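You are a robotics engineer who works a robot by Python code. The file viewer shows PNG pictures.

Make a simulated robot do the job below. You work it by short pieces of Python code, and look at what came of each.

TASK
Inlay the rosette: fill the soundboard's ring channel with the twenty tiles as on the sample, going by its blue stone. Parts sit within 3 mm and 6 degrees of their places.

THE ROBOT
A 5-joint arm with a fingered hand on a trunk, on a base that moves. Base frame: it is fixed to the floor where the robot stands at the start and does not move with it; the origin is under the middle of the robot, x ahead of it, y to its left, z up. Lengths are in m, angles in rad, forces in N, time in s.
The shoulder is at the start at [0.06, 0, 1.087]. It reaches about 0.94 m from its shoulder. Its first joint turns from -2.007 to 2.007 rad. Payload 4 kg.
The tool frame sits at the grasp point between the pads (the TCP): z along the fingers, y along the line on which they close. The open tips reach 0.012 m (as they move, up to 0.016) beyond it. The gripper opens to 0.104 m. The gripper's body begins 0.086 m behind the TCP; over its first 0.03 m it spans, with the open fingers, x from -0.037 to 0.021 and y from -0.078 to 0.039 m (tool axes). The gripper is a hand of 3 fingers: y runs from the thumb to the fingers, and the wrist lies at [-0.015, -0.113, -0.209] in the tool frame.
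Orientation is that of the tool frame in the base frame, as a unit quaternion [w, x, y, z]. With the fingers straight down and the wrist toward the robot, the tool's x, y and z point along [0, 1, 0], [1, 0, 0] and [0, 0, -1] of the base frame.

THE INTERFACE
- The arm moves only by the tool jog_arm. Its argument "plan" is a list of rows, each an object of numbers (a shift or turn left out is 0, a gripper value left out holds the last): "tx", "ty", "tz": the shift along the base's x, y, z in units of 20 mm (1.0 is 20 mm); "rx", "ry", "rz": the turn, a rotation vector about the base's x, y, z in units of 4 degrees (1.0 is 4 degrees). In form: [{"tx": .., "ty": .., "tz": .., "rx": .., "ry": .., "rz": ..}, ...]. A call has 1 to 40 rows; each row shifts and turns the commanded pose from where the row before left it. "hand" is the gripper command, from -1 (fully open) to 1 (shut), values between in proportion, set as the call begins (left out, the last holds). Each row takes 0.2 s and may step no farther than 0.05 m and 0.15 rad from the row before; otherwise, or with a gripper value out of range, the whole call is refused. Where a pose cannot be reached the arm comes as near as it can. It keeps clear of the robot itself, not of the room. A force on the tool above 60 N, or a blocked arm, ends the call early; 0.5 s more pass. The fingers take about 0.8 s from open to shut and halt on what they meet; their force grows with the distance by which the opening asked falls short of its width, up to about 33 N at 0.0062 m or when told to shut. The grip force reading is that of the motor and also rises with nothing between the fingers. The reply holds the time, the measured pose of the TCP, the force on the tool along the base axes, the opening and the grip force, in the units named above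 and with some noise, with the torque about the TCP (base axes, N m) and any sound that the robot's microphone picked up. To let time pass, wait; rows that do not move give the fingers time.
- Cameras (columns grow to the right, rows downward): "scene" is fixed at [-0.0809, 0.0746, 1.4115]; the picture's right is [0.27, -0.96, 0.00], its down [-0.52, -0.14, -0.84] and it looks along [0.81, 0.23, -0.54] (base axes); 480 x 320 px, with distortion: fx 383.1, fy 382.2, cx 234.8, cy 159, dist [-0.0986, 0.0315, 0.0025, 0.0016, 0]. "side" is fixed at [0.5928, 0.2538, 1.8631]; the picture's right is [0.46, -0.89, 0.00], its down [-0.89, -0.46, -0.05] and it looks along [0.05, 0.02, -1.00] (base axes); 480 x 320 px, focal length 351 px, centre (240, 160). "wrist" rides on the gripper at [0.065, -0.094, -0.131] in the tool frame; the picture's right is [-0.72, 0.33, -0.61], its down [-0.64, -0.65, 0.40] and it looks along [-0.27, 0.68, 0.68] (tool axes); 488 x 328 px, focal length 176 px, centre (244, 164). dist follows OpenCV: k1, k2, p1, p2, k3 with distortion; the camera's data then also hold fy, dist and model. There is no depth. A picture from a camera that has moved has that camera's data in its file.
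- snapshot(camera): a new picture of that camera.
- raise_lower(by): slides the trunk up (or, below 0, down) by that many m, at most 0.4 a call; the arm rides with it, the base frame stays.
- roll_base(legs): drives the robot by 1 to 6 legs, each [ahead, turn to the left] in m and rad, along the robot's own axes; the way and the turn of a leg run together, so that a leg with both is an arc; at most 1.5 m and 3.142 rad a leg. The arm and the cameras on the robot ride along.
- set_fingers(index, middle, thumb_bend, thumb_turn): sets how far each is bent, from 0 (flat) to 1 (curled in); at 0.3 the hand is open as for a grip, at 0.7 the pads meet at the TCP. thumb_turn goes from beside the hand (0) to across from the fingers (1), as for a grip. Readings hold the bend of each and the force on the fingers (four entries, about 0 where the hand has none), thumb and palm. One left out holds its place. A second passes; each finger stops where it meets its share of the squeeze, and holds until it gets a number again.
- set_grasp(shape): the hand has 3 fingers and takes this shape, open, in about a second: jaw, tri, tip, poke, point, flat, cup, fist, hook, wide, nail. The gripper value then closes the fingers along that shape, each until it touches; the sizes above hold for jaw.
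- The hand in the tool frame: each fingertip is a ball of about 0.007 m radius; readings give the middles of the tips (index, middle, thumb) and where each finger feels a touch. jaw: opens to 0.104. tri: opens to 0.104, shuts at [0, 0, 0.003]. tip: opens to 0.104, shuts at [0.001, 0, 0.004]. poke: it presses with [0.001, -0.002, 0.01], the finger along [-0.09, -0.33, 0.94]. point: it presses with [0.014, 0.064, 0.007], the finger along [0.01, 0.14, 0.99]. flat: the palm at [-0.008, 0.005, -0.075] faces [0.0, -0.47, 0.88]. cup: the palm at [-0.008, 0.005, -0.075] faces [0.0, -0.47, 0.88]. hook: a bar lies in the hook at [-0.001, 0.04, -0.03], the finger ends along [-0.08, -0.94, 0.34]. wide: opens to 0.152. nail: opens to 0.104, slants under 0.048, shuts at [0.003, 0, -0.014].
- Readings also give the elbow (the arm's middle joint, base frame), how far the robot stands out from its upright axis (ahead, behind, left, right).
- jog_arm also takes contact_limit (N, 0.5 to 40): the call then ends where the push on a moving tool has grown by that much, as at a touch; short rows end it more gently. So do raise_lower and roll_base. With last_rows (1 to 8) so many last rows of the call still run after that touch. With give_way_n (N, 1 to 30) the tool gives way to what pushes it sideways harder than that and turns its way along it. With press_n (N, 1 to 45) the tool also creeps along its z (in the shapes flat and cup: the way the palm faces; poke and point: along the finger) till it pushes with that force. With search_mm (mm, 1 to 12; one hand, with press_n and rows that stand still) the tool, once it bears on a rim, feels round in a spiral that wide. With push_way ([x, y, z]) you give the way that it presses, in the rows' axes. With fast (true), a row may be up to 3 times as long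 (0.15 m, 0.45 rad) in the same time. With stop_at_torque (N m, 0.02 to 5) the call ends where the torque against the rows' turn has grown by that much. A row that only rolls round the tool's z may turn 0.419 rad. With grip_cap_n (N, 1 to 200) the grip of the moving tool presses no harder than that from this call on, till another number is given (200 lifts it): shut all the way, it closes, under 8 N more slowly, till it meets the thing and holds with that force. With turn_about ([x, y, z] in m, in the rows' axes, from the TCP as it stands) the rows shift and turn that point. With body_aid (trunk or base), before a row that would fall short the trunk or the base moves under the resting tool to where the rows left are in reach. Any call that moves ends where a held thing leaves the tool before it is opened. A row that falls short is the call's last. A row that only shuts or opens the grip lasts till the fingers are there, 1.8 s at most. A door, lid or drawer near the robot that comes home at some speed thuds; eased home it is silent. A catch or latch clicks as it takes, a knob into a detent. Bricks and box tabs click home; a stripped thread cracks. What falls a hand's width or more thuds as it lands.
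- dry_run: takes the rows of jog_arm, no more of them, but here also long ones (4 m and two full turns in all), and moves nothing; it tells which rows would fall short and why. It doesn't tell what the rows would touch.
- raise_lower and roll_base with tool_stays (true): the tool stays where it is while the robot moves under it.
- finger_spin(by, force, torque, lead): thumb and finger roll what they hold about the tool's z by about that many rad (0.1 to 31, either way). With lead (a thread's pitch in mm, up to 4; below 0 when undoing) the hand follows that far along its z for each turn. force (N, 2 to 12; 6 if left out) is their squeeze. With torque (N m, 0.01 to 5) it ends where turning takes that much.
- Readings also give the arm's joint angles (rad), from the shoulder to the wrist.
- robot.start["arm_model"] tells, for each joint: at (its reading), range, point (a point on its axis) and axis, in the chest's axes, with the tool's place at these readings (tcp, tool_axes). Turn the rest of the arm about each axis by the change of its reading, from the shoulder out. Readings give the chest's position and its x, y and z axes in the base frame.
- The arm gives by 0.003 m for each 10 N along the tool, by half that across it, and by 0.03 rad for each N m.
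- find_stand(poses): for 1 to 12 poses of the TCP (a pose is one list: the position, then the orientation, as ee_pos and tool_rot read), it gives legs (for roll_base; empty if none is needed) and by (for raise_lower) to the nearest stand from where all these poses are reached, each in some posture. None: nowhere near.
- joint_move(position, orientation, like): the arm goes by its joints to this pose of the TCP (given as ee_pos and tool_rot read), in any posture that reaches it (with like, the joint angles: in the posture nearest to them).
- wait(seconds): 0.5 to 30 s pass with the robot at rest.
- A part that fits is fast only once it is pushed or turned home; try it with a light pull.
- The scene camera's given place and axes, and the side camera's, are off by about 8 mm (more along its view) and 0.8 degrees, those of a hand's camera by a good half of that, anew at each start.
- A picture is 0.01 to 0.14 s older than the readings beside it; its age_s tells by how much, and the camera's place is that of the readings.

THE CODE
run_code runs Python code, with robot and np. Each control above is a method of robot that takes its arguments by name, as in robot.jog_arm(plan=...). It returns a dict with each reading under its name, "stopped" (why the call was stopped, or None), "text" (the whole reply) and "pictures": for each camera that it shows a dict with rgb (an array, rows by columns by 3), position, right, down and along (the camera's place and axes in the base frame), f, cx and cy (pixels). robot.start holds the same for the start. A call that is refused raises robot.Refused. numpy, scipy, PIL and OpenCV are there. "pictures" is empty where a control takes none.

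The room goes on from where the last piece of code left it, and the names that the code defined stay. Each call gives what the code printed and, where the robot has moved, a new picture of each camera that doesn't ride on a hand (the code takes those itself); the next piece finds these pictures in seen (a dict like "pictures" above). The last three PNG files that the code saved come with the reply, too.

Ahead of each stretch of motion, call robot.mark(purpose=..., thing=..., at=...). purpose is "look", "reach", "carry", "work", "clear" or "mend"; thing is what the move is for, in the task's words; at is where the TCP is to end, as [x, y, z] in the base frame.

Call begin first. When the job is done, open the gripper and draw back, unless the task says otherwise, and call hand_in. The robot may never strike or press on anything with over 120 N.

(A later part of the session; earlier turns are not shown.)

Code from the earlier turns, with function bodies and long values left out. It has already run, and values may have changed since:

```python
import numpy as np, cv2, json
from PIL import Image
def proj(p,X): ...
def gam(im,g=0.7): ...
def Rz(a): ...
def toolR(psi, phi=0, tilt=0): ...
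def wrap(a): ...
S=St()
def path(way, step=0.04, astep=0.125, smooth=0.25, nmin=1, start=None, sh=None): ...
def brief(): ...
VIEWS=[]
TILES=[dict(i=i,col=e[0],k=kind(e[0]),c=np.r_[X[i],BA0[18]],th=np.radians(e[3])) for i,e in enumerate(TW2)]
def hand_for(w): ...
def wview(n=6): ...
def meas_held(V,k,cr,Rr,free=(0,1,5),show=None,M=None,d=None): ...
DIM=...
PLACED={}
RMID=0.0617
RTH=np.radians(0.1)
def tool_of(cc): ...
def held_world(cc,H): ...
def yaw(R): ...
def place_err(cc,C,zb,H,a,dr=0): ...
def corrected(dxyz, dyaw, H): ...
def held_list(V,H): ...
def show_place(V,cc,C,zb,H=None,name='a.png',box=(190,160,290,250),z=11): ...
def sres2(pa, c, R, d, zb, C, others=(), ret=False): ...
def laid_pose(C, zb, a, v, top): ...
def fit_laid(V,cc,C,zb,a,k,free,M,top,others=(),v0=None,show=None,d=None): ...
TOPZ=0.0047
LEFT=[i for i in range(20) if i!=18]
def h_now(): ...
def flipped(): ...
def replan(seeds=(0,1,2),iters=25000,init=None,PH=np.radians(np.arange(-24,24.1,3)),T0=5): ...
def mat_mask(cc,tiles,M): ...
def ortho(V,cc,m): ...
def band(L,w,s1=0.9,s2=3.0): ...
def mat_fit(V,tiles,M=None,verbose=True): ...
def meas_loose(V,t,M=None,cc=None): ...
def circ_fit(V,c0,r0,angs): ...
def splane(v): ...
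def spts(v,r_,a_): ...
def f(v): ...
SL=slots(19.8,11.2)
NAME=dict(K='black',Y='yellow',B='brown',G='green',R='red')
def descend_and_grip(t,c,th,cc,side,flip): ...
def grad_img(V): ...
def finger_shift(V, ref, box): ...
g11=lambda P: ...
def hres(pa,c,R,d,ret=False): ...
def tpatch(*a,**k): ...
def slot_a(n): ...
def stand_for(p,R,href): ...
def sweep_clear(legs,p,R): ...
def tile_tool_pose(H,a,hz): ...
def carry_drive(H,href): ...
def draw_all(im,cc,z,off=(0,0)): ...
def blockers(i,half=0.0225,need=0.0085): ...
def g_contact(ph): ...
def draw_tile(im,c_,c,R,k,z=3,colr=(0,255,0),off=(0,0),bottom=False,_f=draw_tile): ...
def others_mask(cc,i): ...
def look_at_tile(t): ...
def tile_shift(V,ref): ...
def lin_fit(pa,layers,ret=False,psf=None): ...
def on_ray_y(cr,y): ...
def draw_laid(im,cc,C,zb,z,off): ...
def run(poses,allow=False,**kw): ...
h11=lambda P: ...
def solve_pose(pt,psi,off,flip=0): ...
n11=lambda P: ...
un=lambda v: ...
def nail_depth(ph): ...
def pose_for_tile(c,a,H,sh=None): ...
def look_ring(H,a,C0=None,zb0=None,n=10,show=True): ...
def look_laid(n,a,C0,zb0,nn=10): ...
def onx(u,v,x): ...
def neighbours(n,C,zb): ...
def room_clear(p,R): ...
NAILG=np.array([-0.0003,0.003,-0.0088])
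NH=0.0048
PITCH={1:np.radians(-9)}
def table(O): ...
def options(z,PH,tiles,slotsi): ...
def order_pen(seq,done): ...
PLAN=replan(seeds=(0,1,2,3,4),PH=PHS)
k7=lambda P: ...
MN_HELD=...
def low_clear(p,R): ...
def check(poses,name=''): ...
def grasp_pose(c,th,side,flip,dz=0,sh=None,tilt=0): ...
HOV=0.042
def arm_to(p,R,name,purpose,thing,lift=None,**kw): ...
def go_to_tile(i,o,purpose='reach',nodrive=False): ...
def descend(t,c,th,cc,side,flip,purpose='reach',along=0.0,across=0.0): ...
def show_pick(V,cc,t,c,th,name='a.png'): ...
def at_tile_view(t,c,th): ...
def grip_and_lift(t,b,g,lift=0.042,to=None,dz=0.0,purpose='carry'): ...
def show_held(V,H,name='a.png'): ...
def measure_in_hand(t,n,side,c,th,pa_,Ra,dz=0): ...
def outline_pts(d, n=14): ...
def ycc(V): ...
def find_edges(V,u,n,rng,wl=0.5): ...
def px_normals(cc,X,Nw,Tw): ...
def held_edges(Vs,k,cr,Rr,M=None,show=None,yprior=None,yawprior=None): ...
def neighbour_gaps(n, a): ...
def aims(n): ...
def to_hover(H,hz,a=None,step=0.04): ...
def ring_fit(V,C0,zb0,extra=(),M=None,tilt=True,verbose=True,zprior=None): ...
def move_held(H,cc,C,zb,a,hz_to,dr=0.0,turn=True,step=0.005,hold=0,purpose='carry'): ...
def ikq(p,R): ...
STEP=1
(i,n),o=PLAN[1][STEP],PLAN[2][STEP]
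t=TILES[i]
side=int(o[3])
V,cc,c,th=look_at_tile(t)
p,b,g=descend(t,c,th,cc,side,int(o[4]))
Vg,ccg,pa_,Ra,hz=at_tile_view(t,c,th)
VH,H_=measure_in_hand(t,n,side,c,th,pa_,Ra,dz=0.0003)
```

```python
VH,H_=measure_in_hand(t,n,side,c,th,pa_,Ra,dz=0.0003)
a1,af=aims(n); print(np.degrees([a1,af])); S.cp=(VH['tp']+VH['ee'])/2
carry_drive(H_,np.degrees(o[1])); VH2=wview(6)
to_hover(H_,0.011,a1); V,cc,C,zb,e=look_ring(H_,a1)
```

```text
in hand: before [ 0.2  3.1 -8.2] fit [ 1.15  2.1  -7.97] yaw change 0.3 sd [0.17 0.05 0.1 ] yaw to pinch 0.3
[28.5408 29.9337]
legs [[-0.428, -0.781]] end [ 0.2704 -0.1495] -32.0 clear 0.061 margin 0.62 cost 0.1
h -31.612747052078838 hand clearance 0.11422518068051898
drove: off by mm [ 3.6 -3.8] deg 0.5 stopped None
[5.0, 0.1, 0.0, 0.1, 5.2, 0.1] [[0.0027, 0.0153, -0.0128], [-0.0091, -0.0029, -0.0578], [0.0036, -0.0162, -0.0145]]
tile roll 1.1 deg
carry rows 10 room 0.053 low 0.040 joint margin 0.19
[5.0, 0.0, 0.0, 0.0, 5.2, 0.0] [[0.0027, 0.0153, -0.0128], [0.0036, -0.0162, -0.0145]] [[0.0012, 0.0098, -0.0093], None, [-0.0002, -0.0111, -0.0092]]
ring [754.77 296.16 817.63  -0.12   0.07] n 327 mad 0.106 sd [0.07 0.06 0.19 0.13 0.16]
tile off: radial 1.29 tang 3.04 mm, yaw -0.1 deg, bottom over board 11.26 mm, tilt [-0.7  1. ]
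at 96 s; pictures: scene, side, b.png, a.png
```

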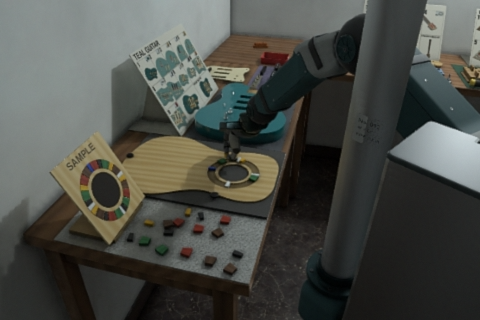

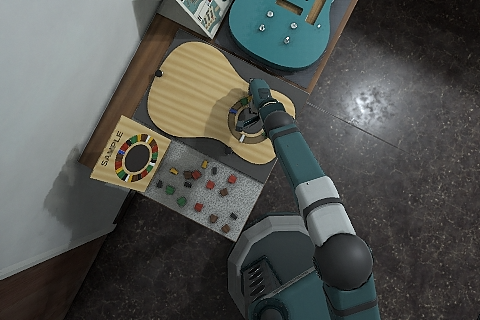

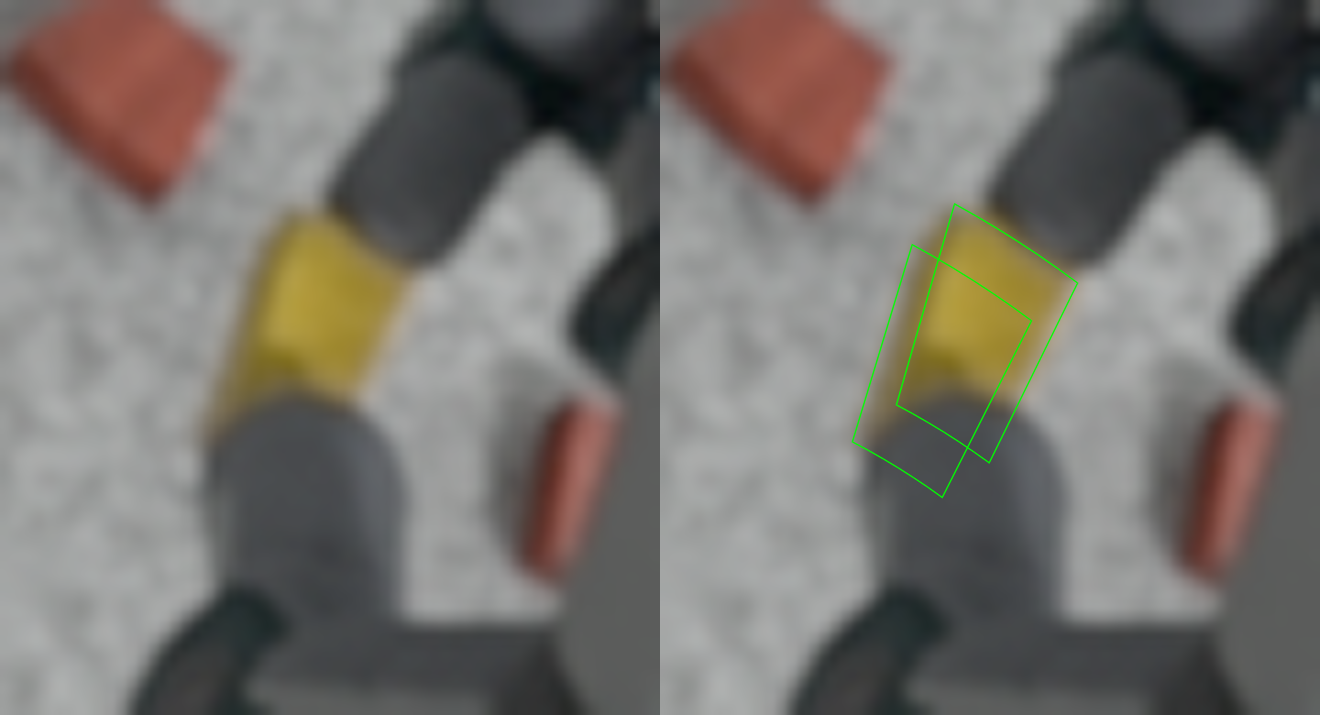

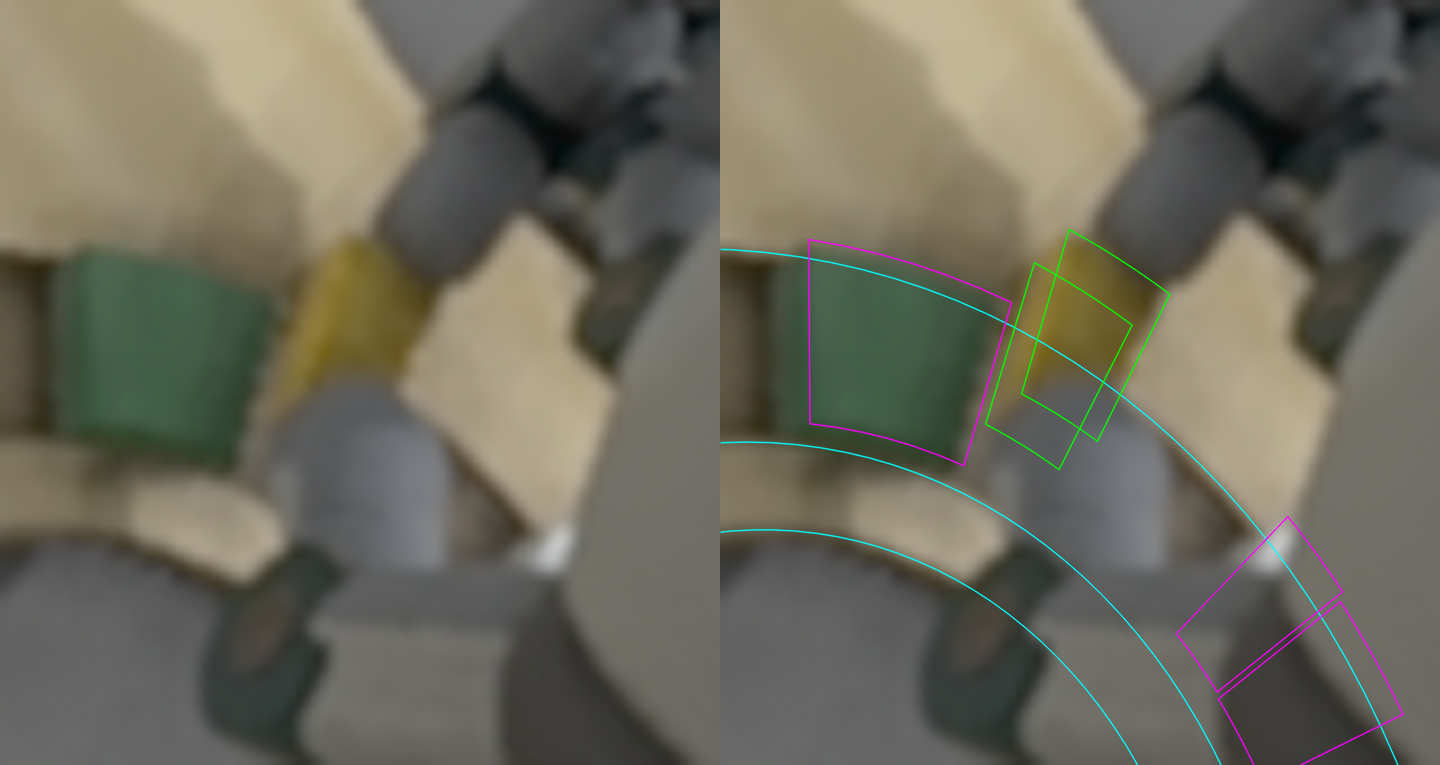

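```python
def held_mask(cc,H,grow=0.0015):
    c,R=held_world(cc,H); d=DIM[H['k']]; P,N=outline_pts(d); P=P+N*grow
    pts=np.vstack([np.c_[P,np.full(len(P),s*d[3]/2)] for s in(-1,1)])@R.T+c
    m=np.ones((328,488),np.float32); cv2.fillConvexPoly(m,cv2.convexHull(np.round(proj(cc,pts)-.5).astype(np.int32)),0); return m
v,cst=fit_laid(V,cc,C,zb,PLACED[2]['a'],'W',(0,1,2),MN_HELD*held_mask(cc,H_),TOPZ,show='b.png'); print(v,cst)
o2=meas_held(V,t['k'],H_['cr'],H_['Rr']); print(o2[0]*1e3,np.degrees(o2[2][2]/10),o2[3])
o2=meas_held(VH2,t['k'],H_['cr'],H_['Rr']); print(o2[0]*1e3,np.degrees(o2[2][2]/10),o2[3]); show_held(VH2,H_,'a.png')
```

```text
[0.1264 0.1736 0.7725 0.     0.    ] 9491.869557509244
[ 1.1962  2.2454 -7.9649] -2.8589081821298272 [0.3043 0.0789 0.1593]
[ 0.5875  3.6993 -8.0982] 0.9830909231827519 [0.3297 0.0812 0.1484]
at 96 s; pictures: b.png, a.png
```

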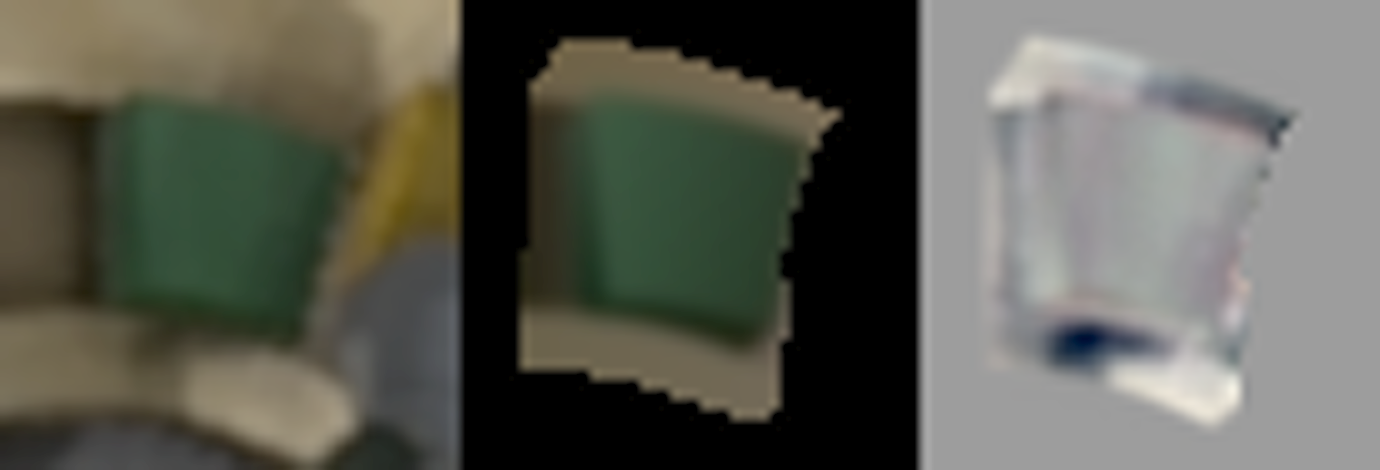

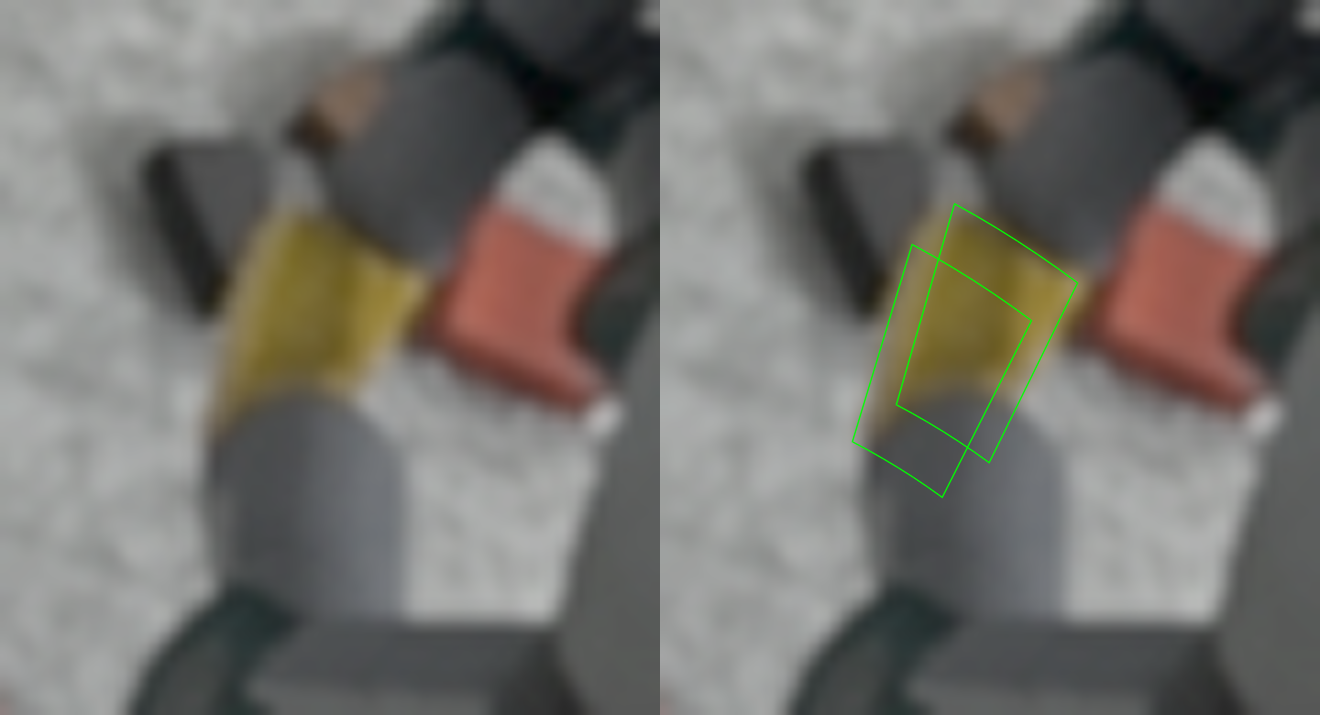

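```python
H_['cr'][0]=0.00095; H_['cr'][1]=0.0022
move_held(H_,cc,C,zb,a1,0.0012); V,cc,C,zb,e=look_ring(H_,af,C,zb)
```

```text
tile off: radial 1.38 tang 2.84 mm, yaw -0.1 deg, bottom over board 11.22 mm, tilt [-0.7  1. ]
moved 4 rows; F [-0.3 -0.5  0.1] [5.1, 0.0, 0.1, 0.0, 5.1, 0.0] [[0.0027, 0.0153, -0.0128], [0.0036, -0.0162, -0.0145]] [[-0.0003, 0.0105, -0.0095], None, [-0.0008, -0.0112, -0.0084]]
ring [755.55 296.85 817.68  -0.21   0.07] n 327 mad 0.133 sd [0.05 0.04 0.15 0.11 0.13]
tile off: radial 0.57 tang -1.07 mm, yaw -1.3 deg, bottom over board 1.02 mm, tilt [-0.2  0.9]
at 97 s; pictures: scene, side, a.png
```

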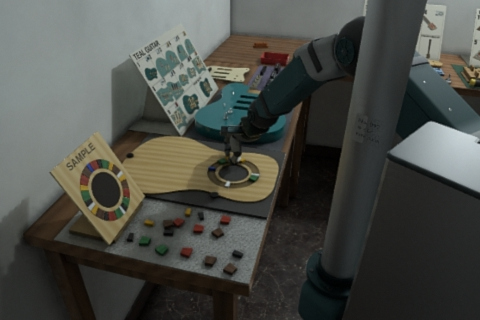

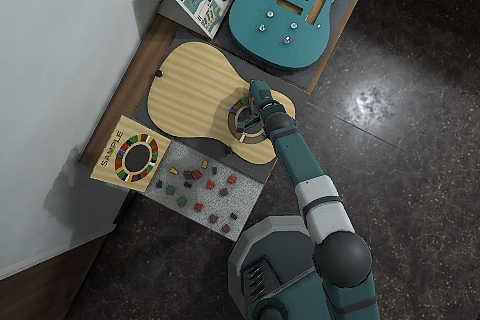

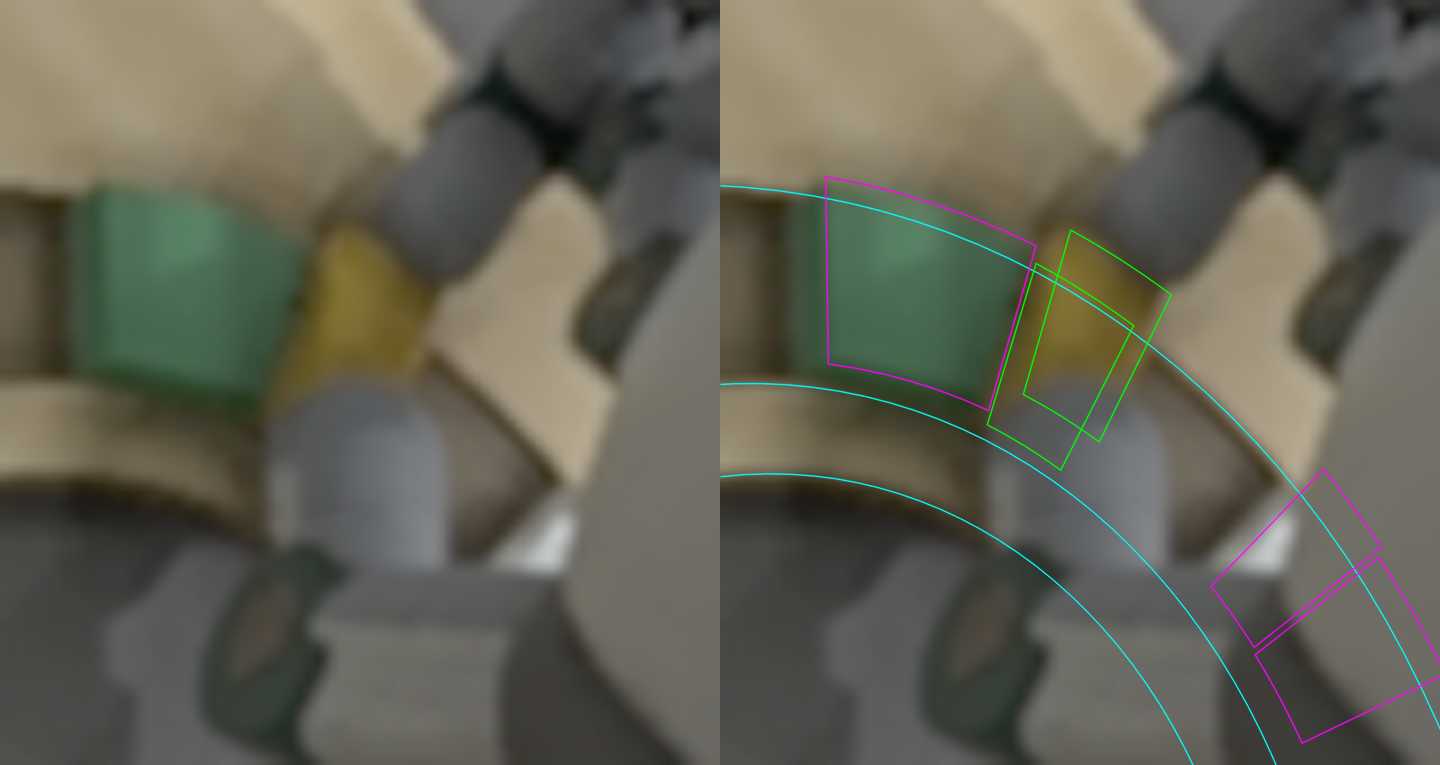

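```python
move_held(H_,cc,C,zb,af,-0.002); V,cc,C,zb,e=look_ring(H_,af,C,zb)
```

```text
tile off: radial 0.57 tang -1.07 mm, yaw -1.3 deg, bottom over board 1.02 mm, tilt [-0.2  0.9]
moved 3 rows; F [ 0.4  1.1 -0.4] [5.5, 0.0, 0.0, 0.0, 4.8, 0.0] [[0.0027, 0.0153, -0.0128], [0.0036, -0.0162, -0.0145]] [[-0.0002, 0.0105, -0.0093], None, [0.0004, -0.0117, -0.0097]]
ring [754.63 295.72 817.53  -0.06   0.11] n 326 mad 0.125 sd [0.04 0.03 0.14 0.1  0.13]
tile off: radial 0.25 tang -0.82 mm, yaw -0.3 deg, bottom over board -1.93 mm, tilt [-0.5  0.1]
at 98 s; pictures: scene, side, a.png
```

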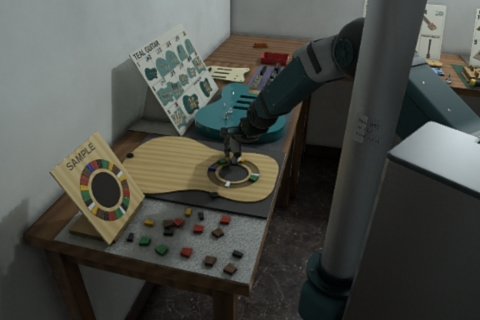

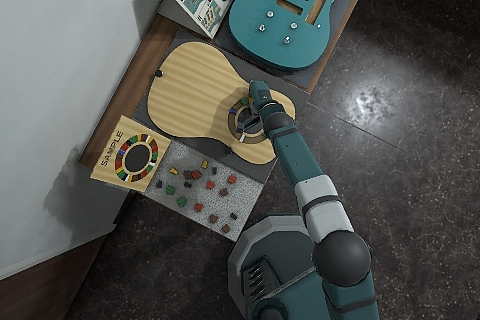

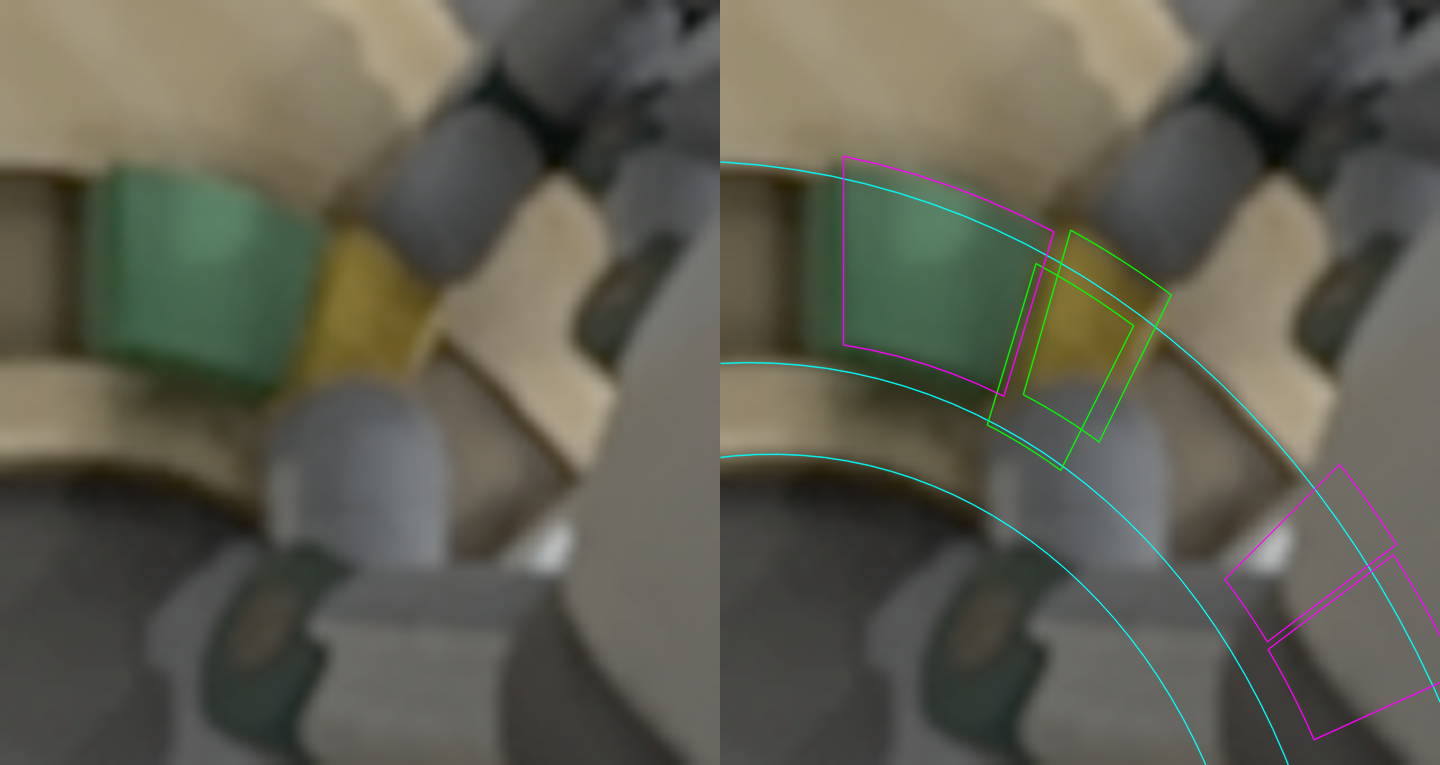

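```python
def release(H,a,C,zb):
    robot.mark(purpose='clear',thing=NAME[H['col']]+' tile',at=S.cp.tolist())
    r=run([(S.cp,S.cR)]*2,hand=hand_for(0.029)); print('opened',S.F,r['finger forces'])
    out=look_laid(H['n'],a,C,zb); PLACED[H['n']]['i']=H['i']; return out
def held_angle(cc,C,H):
    c,_=held_world(cc,H); a=slot_a(H['n']); return a+wrap(np.arctan2(c[1]-C[1],c[0]-C[0])-a)
move_held(H_,cc,C,zb,af+0.0003/RMID,-0.0023,turn=False); V,cc,C,zb,e=look_ring(H_,af,C,zb,show=False)
V,cc,C,zb=release(H_,held_angle(cc,C,H_),C,zb); print(np.degrees(PLACED[3]['a']),neighbour_gaps(4,slot_a(4)))
```

```text
tile off: radial 0.24 tang -1.12 mm, yaw -0.6 deg, bottom over board -1.93 mm, tilt [-0.5  0.1]
moved 1 rows; F [-1.4  0.3  0.2] [5.2, 0.0, 0.2, 0.0, 5.3, 0.1] [[0.0027, 0.0153, -0.0128], [0.0036, -0.0162, -0.0145]] [[0.0004, 0.0104, -0.0088], None, [0.0006, -0.0111, -0.0088]]
ring [754.97 297.4  817.91  -0.19   0.09] n 321 mad 0.131 sd [0.05 0.04 0.17 0.12 0.16]
tile off: radial 0.80 tang 0.62 mm, yaw -0.2 deg, bottom over board -2.57 mm, tilt [-0.5  0. ]
opened [-0.5 -0.3  0.6] [0.0, 0.0, 0.1, 0.0, 0.1, 0.1]
ring [755.08 297.42 817.76  -0.13  -0.  ] n 321 mad 0.141 sd [0.05 0.04 0.15 0.12 0.12]
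30.49826316953286 [np.float64(1.8587672976708385), np.float64(0.5761540787270385)]
at 100 s; pictures: scene, side, a.png
```

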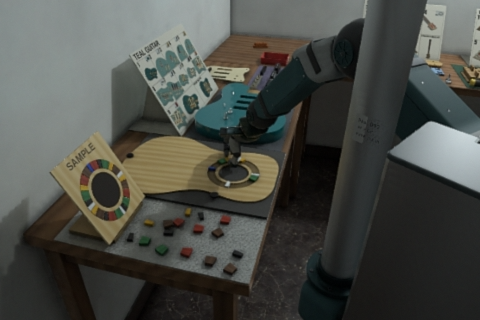

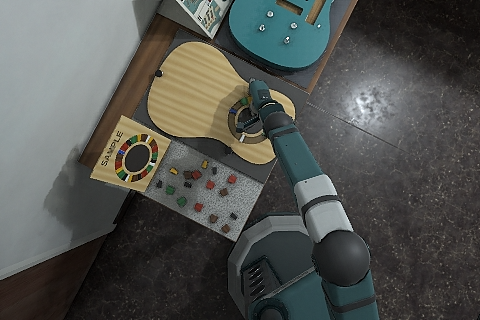

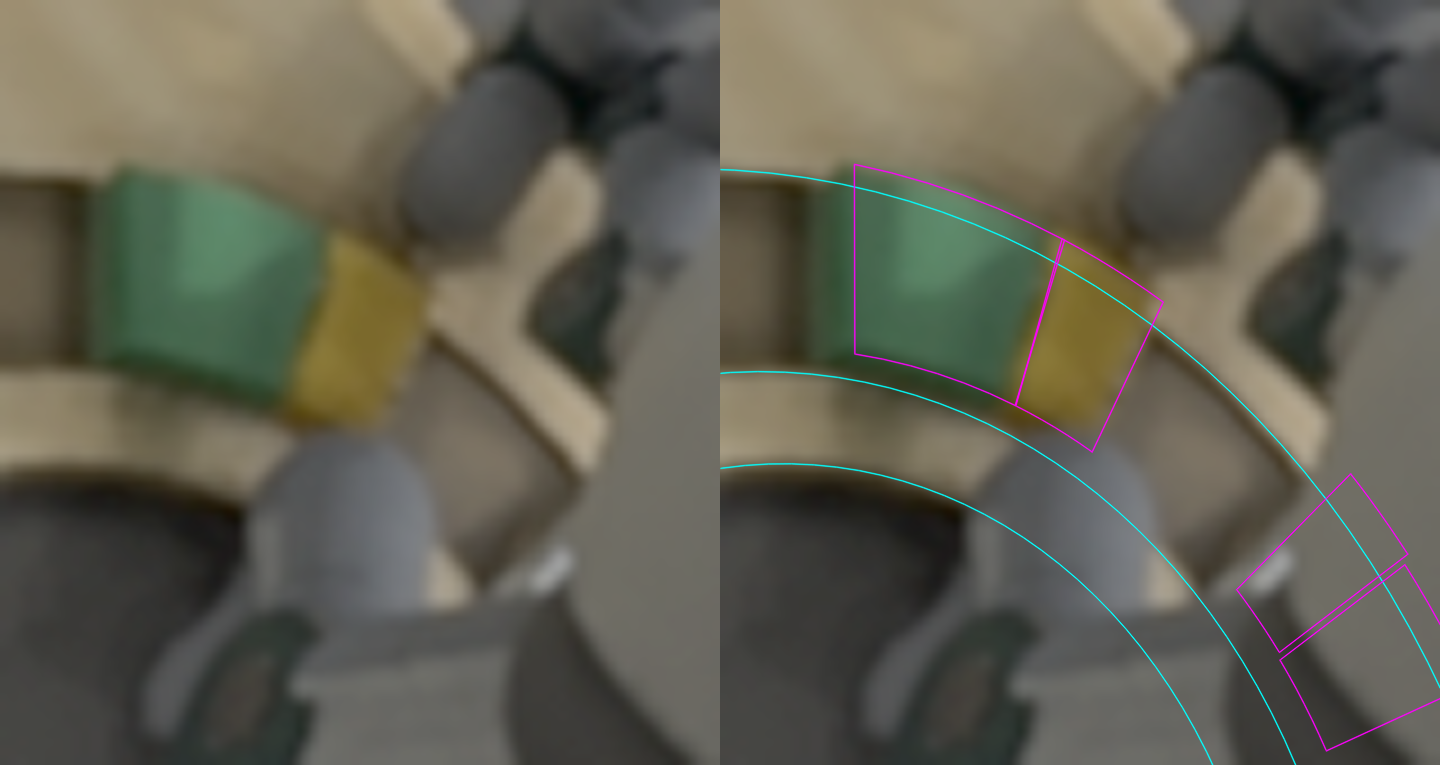

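```python
def polar(V,cc,C,zb,a0,a1,h=None,r0=0.044,r1=0.079,res=0.00008,g=0.6):
    # ring unrolled at the height of the tiles' tops; clockwise to the right, outward up; ticks each degree
    h=TOPZ if h is None else h
    A=np.arange(np.radians(a0),np.radians(a1),-res/RMID); Rr=np.arange(r1,r0,-res); AA,RR=np.meshgrid(A,Rr)
    uv=(proj(cc,np.c_[C[0]+(RR*np.cos(AA)).ravel(),C[1]+(RR*np.sin(AA)).ravel(),np.full(AA.size,zb+h)])-.5).reshape(*AA.shape,2).astype(np.float32)
    raw=cv2.remap(V.get('f32',V['rgb']).astype(np.float32),uv[...,0],uv[...,1],cv2.INTER_CUBIC); im=gam(np.clip(raw,0,255).astype(np.uint8),g).copy()
    X=lambda a:int(round((np.radians(a0)-a)*RMID/res)); Y=lambda r:int(round((r1-r)/res))
    for d in range(int(np.ceil(a1)),int(a0)+1):
        cv2.line(im,(X(np.radians(d)),0),(X(np.radians(d)),14 if d%5==0 else 6),(255,255,255),1)
        if d%10==0: cv2.putText(im,str(d),(X(np.radians(d))-10,28),0,.45,(255,255,255),1)
    pcs=[(RTH+k*np.pi/2,DIM['S'][2]) for k in range(-4,4)]+[(v['a']+w*2*np.pi,DIM[SL[n]['k']][2]) for n,v in PLACED.items() for w in(-1,0,1)]
    for a,hw in pcs:
        for s in(-1,1):
            for ya,yb in((RMID+.0104,RMID+.008),(RMID-.0104,RMID-.008),(RMID+.001,RMID-.001)): cv2.line(im,(X(a+s*hw/RMID),Y(ya)),(X(a+s*hw/RMID),Y(yb)),(255,0,255),1)
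            for yy in(RMID+.0104,RMID-.0104): cv2.line(im,(X(a+s*hw/RMID),Y(yy)),(X(a+s*(hw-.003)/RMID),Y(yy)),(255,0,255),1)
    return im,raw,A,Rr
im,raw,A,Rr=polar(V,cc,C,zb,75,-8); Image.fromarray(im).save('a.png')
```

```text
at 100 s; pictures: a.png
```

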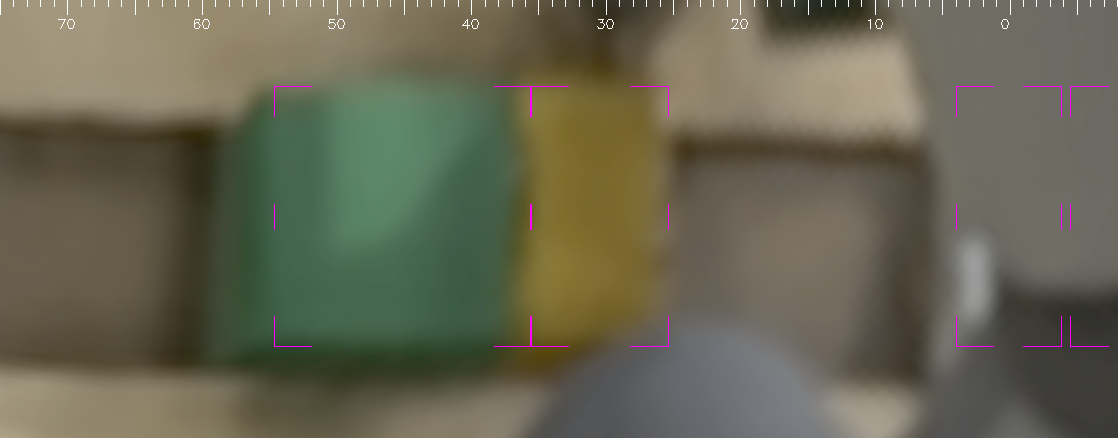

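```python
def set_a(n,deg):
    a=slot_a(n)+wrap(np.radians(deg)-slot_a(n)); PLACED[n].update(a=a,th=a,xy=RMID*np.array([np.cos(a),np.sin(a)]))
set_a(2,45.7); set_a(3,31.1)
STEP=2; (i,n),o=PLAN[1][STEP],PLAN[2][STEP]; t=TILES[i]; side=int(o[3]); print(i,n,np.degrees(o[:3]),o[3:],np.degrees(h_now()))
go_to_tile(i,o)
V,cc,c,th=look_at_tile(t); show_pick(V,cc,t,c,th); print(np.degrees(h_now()))
```

```text
6 11 [-31.9966 -19.8264   0.    ] [1. 0. 0. 0. 0.] -31.08815784297741
lean 0.6, no drive
reach rows 9 room 0.056 low 0.047 joint margin 0.22
mat: shift [ 1.65 -0.87  0.6 ] turn [-0.15 -0.08  0.03] ncc 0.78 n 17860
tile moved [ 0.2 -0.2  0. ] -0.6 arm off [4.3 5.2 0.8]
-31.095201232149805
at 102 s; pictures: scene, side, a.png
```

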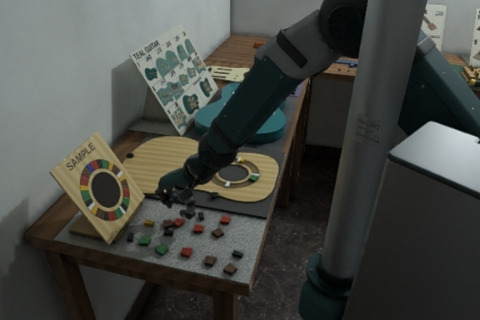

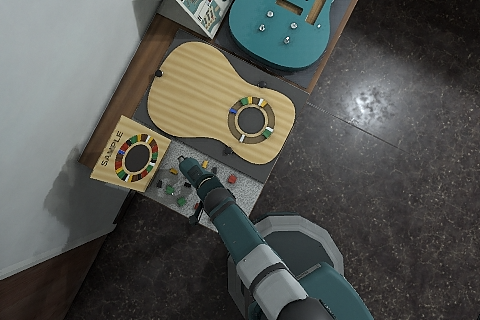

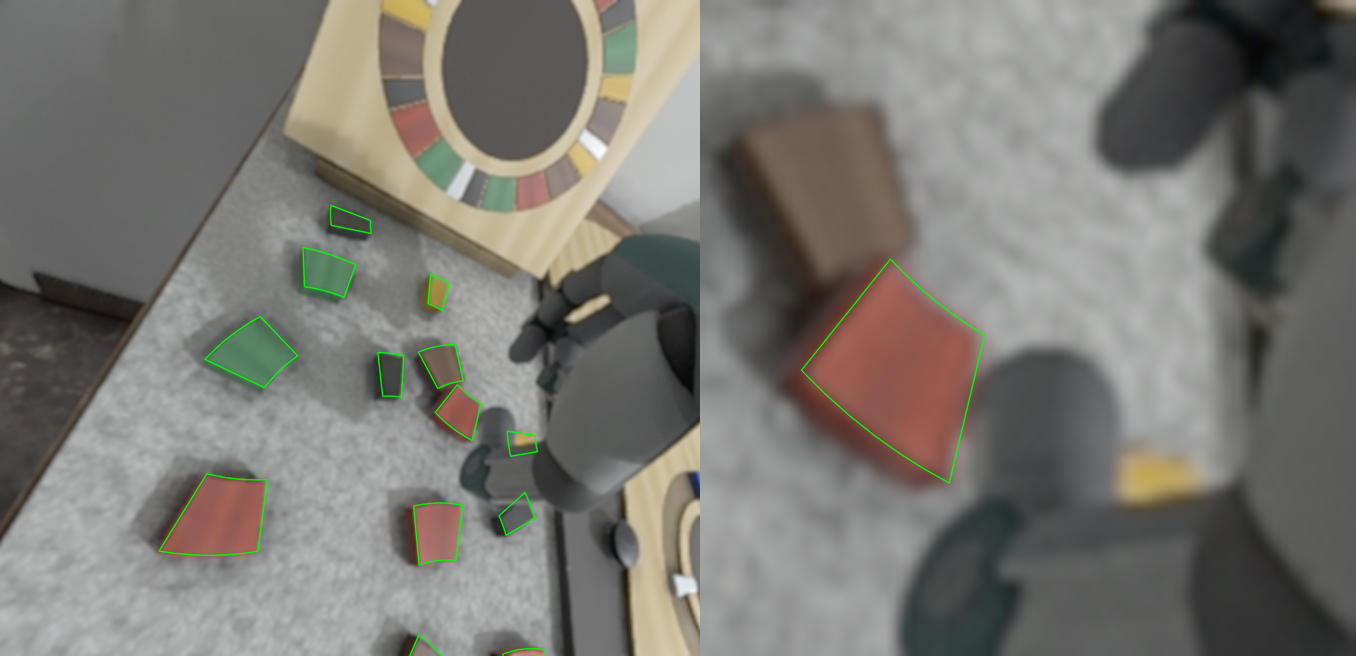

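```python
for Vv in VIEWS[-12:]: print(Vv['t'],((Vv['tp']-Vv['cp'])*1e3).round(1),((Vv['ee']-Vv['cp'])*1e3).round(1),((Vv['fk']-Vv['cp'])*1e3).round(1))
brief()
print(NAILG,NH,HOV)
# brown 2 in the frame of red 6
t2=TILES[2]; P2,_=outline_pts(DIM['W']); W2=P2@Rz(t2['th'])[:2,:2].T+t2['c'][:2]; Lc=(W2-c[:2])@Rz(th)[:2,:2]*1e3
print(np.degrees(th)); print(Lc[np.argsort(np.linalg.norm(Lc-[-17,0],axis=1))[:8]].round(1))
```

```text
83.4 [ 0.4  1.8 -1.3] [ 0.3  2.1 -1.5] [ 0.3  1.  -0.4]
87.0 [ 2.   1.8 -0.1] [ 1.5  1.  -0.7] [ 2.2 -0.5 -1.5]
88.2 [2.6 2.4 1.1] [ 2.3  0.8 -0.1] [ 2.3  0.5 -0.3]
91.0 [ 1.9  0.9 -1.1] [ 0.2 -0.1 -1.4] [ 0.1  1.  -1.1]
91.0 [ 1.9  0.9 -1.1] [ 0.2 -0.1 -1.4] [ 0.1  1.  -1.1]
93.5 [0.3 4.  0.2] [-0.7  3.4 -0.6] [ 0.1  0.4 -1. ]
96.0 [-1.2  2.1  0.1] [-0.9  2.7 -1.5] [-0.8  0.2 -0.4]
97.0 [-0.1  3.5 -0. ] [-0.5  1.6 -1.8] [-0.4  0.8 -0.5]
98.1 [-0.5  1.8 -0.1] [ 0.9  1.3 -1.1] [0.7 0.6 0.5]
98.6 [0.4 4.1 0. ] [ 0.6  2.2 -1.5] [ 0.6  0.9 -0.4]
100.1 [0.6 4.  0.2] [ 0.7  2.2 -1.4] [ 0.6  0.9 -0.4]
102.4 [2.7 6.  0.2] [ 3.6  4.8 -0.6] [ 3.8  2.7 -0.4]
t 102.4 p [0.5377 0.3751 0.8304] err mm [ 3.6  4.8 -0.6] rot err deg [-0.04 -0.21  0.  ] F [ 0.7 -0.6 -0.5] w 0.0291 ff 0.1
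[-0.0003  0.003  -0.0088] 0.0048 0.042
246.9224552316989
[[-14.2  -7.8]
 [-17.1  -8.3]
 [-18.1  -9.2]
 [-13.   -9. ]
 [-19.1 -10.1]
 [-20.  -10.9]
 [-11.7 -10.1]
 [-21.  -11.8]]
at 102 s; pictures: none, as the robot has not moved
```

```python
def resync(V): S.cp=V['fk']*.6+(V['tp']+V['ee'])*.2+[0,0,0.0004]
resync(V)
p,b,g=descend(t,c,th,cc,side,int(o[4]),across=-0.0015)
Vg,ccg,pa_,Ra,hz=at_tile_view(t,c,th)
```

```text
down rows 4 room 0.072 low 0.016 joint margin 0.22
at tile: lean 0.6 F [0.7 0.4 2.5] [0.0, 0.0, 0.0, 0.0, 2.3, 0.0] [None, None, [-0.0009, -0.0435, -0.0113]]
mat: shift [ 0.33 -0.47  0.02] turn [-0.16  0.05 -0.03] ncc 0.69 n 16615
tile from pinch: along 2.3 across -0.4 mm, yaw -0.2; nails over mat 5.02 mm
at 103 s; pictures: scene, side, a.png
```

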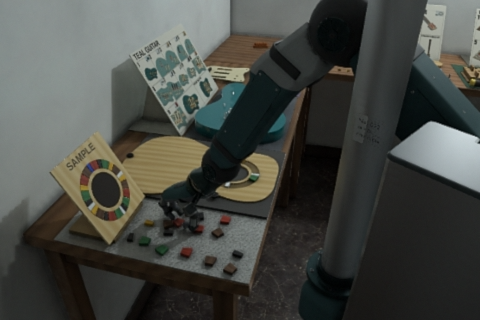

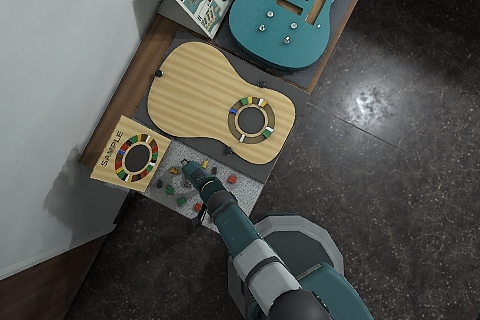

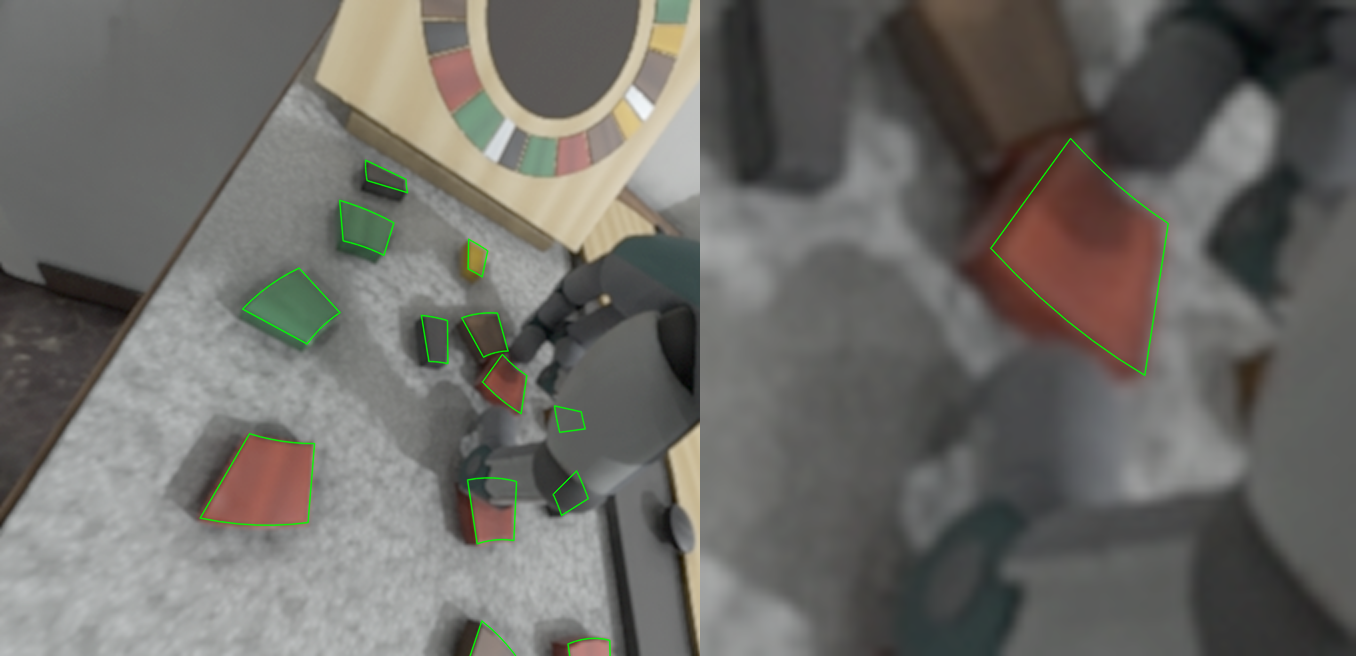

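```python
KN=np.array([-0.0009,-0.0435,-0.0113])
for tl in(-3,0,3): print(tl,(toolR(0,0,np.radians(tl))@(KN-NAILG)*1e3).round(1))
left=list(LEFT)
for k in range(STEP,len(PLAN[1])):
    (i2,n2),o2=PLAN[1][k],PLAN[2][k]; t2=TILES[i2]; left.remove(i2); psi=t2['th']+o2[3]*np.pi; out=[]
    for j in left:
        P2,_=outline_pts(DIM[TILES[j]['k']]); W2=P2@Rz(TILES[j]['th'])[:2,:2].T+TILES[j]['c'][:2]; L=(W2-t2['c'][:2])@Rz(psi)[:2,:2]*1e3
        m=(np.abs(L[:,1])<14)&(L[:,0]>-62)&(L[:,0]<45)
        if m.any(): out.append((j,L[m,0].min().round(),L[m,0].max().round(),L[m,1][np.argmin(np.abs(L[m,1]))].round()))
    print(k,i2,t2['col'],'lean %.0f'%np.degrees(o2[2]),[tuple(float(x) for x in q) for q in out])
```

```text
-3 [-46.6  -0.6   0.1]
0 [-46.5  -0.6   2.5]
3 [-46.3  -0.6   4.9]
2 6 R lean 0 [(10.0, -61.0, -41.0, 0.0), (2.0, 8.0, 23.0, 8.0)]
3 16 B lean 21 [(12.0, 37.0, 45.0, -0.0)]
4 12 B lean 0 []
5 0 K lean 18 []
6 7 Y lean 9 []
7 11 K lean 3 [(10.0, -54.0, -30.0, 1.0)]
8 2 B lean -3 [(1.0, 32.0, 44.0, -5.0)]
9 4 G lean -24 []
10 5 K lean 9 [(10.0, -62.0, -56.0, -8.0)]
11 8 R lean -9 []
12 17 K lean 9 []
13 15 R lean -15 []
14 3 G lean -9 []
15 14 B lean 15 []
16 1 Y lean -15 []
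17 10 R lean -6 []
at 103 s; pictures: none, as the robot has not moved
```

```python
def adjust(t,c,th,cc,side,flip,across=0.0,dh=0.0):
    pa_,Ra=tool_of(cc); off=S.cp-pa_; tilt=PITCH.get(t['i'],0)
    psi_c=np.arctan2(S.cR[1,1],S.cR[0,1])+wrap(th+side*np.pi-np.arctan2(Ra[1,1],Ra[0,1])); u=np.array([np.cos(psi_c),np.sin(psi_c),0])
    p,R,b,g,ph=grasp_pose(c+off+across*np.array([-u[1],u[0],0]),psi_c,0,flip,dz=off[2]+dh,tilt=tilt)
    poses=path([(p,b,g)],step=0.005); check(poses,'adjust'); robot.mark(purpose='reach',thing=NAME[t['col']]+' tile',at=p.tolist())
    r=run(poses); print('at tile: lean %.1f'%np.degrees(ph),'F',S.F,r['finger forces'],r.get('touch')); return p,b,g
PITCH[6]=np.radians(2.5); PITCH[11]=np.radians(3); PITCH[5]=np.radians(2)
p,b,g=adjust(t,c,th,ccg,side,int(o[4]),across=-0.001)
Vg,ccg,pa_,Ra,hz=at_tile_view(t,c,th)
```

```text
adjust rows 1 room 0.068 low 0.018 joint margin 0.22
at tile: lean 0.7 F [ 0.   0.  -0.4] [0.0, 0.0, 0.0, 0.0, 0.5, 0.1] [None, None, [-0.0011, -0.0441, -0.0108]]
mat: shift [-0.33  0.2  -0.38] turn [-0.01 -0.07 -0.01] ncc 0.68 n 16767
tile from pinch: along 0.6 across 1.1 mm, yaw 0.2; nails over mat 3.72 mm
at 105 s; pictures: scene, side, a.png
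```

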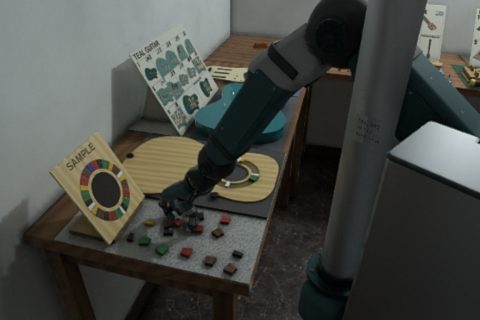

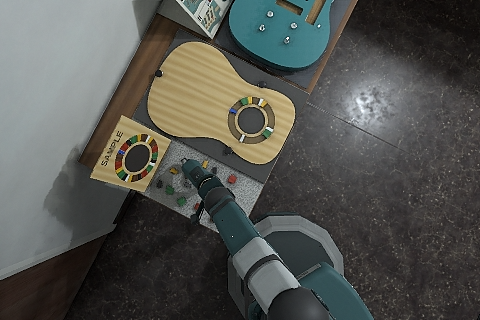

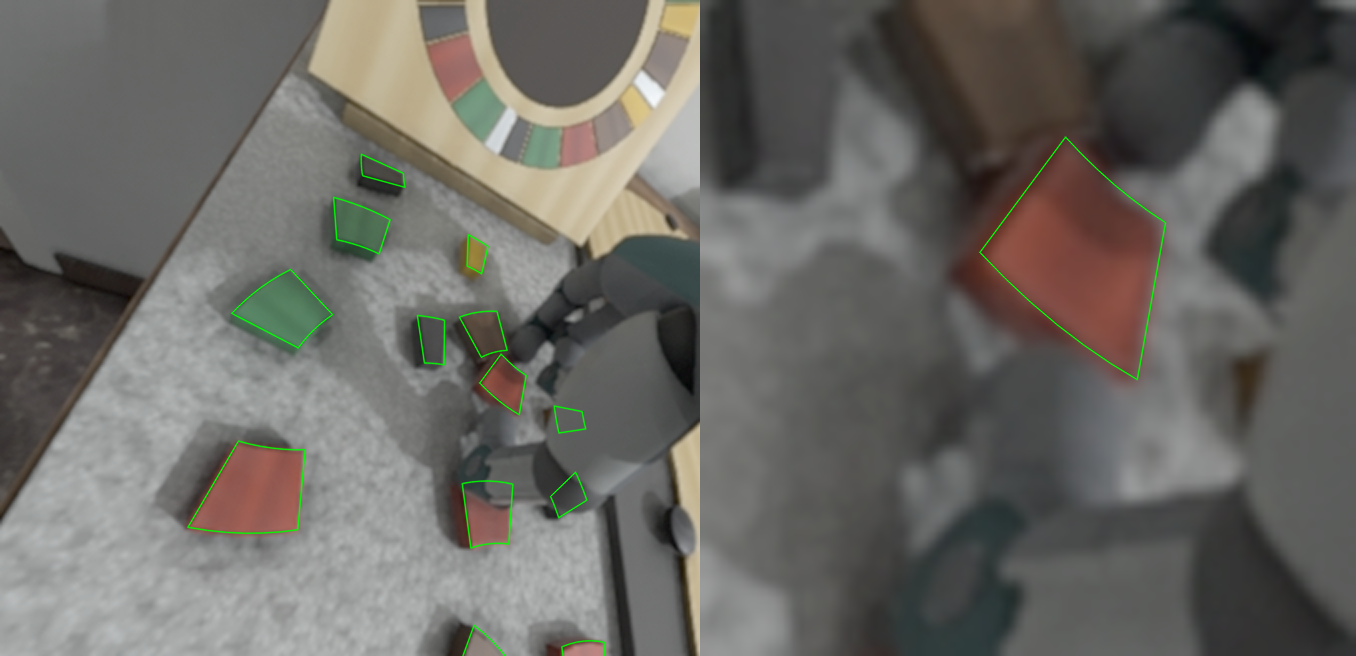

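```python
grip_and_lift(t,b,g,dz=0.0009)
VH,H_=measure_in_hand(t,n,side,c,th,pa_,Ra,dz=0.0008)
ce,Re=held_edges([VH],t['k'],H_['cr'],H_['Rr'],show='a.png'); print('y from tips %.2f'%((S.tips[0,1]+S.tips[2,1])*500+2.45))
```

```text
gripped: spacing 30.9 [5.1, 0.0, 0.0, 0.0, 5.4, 0.1] [[0.0026, 0.0145, -0.0134], [0.0033, -0.0164, -0.0145]] [[0.0003, 0.0093, -0.0085], None, [-0.0007, -0.012, -0.0087]] [-0.5  0.   1.9]
lift rows 5 room 0.071 low 0.025 joint margin 0.22
lifted: spacing 31.3 [4.6, 0.0, 0.0, 0.0, 4.7, 0.0] [[0.0036, 0.0152, -0.0132], [0.0028, -0.0161, -0.0139]] [[0.0001, 0.0102, -0.0077], None, [0.0008, -0.0115, -0.0082]]
in hand: before [ 0.8  3.6 -8.3] fit [ 0.82  0.78 -8.19] yaw change -2.6 sd [0.07 0.05 0.08] yaw to pinch -2.3
edges: n 27 c [ 0.52  0.53 -8.18] yaw -0.1 grow -0.25 px sd [0.29 0.12 1.26 0.1 ] mad 0.09
y from tips 2.00
at 107 s; pictures: scene, side, b.png, a.png
```

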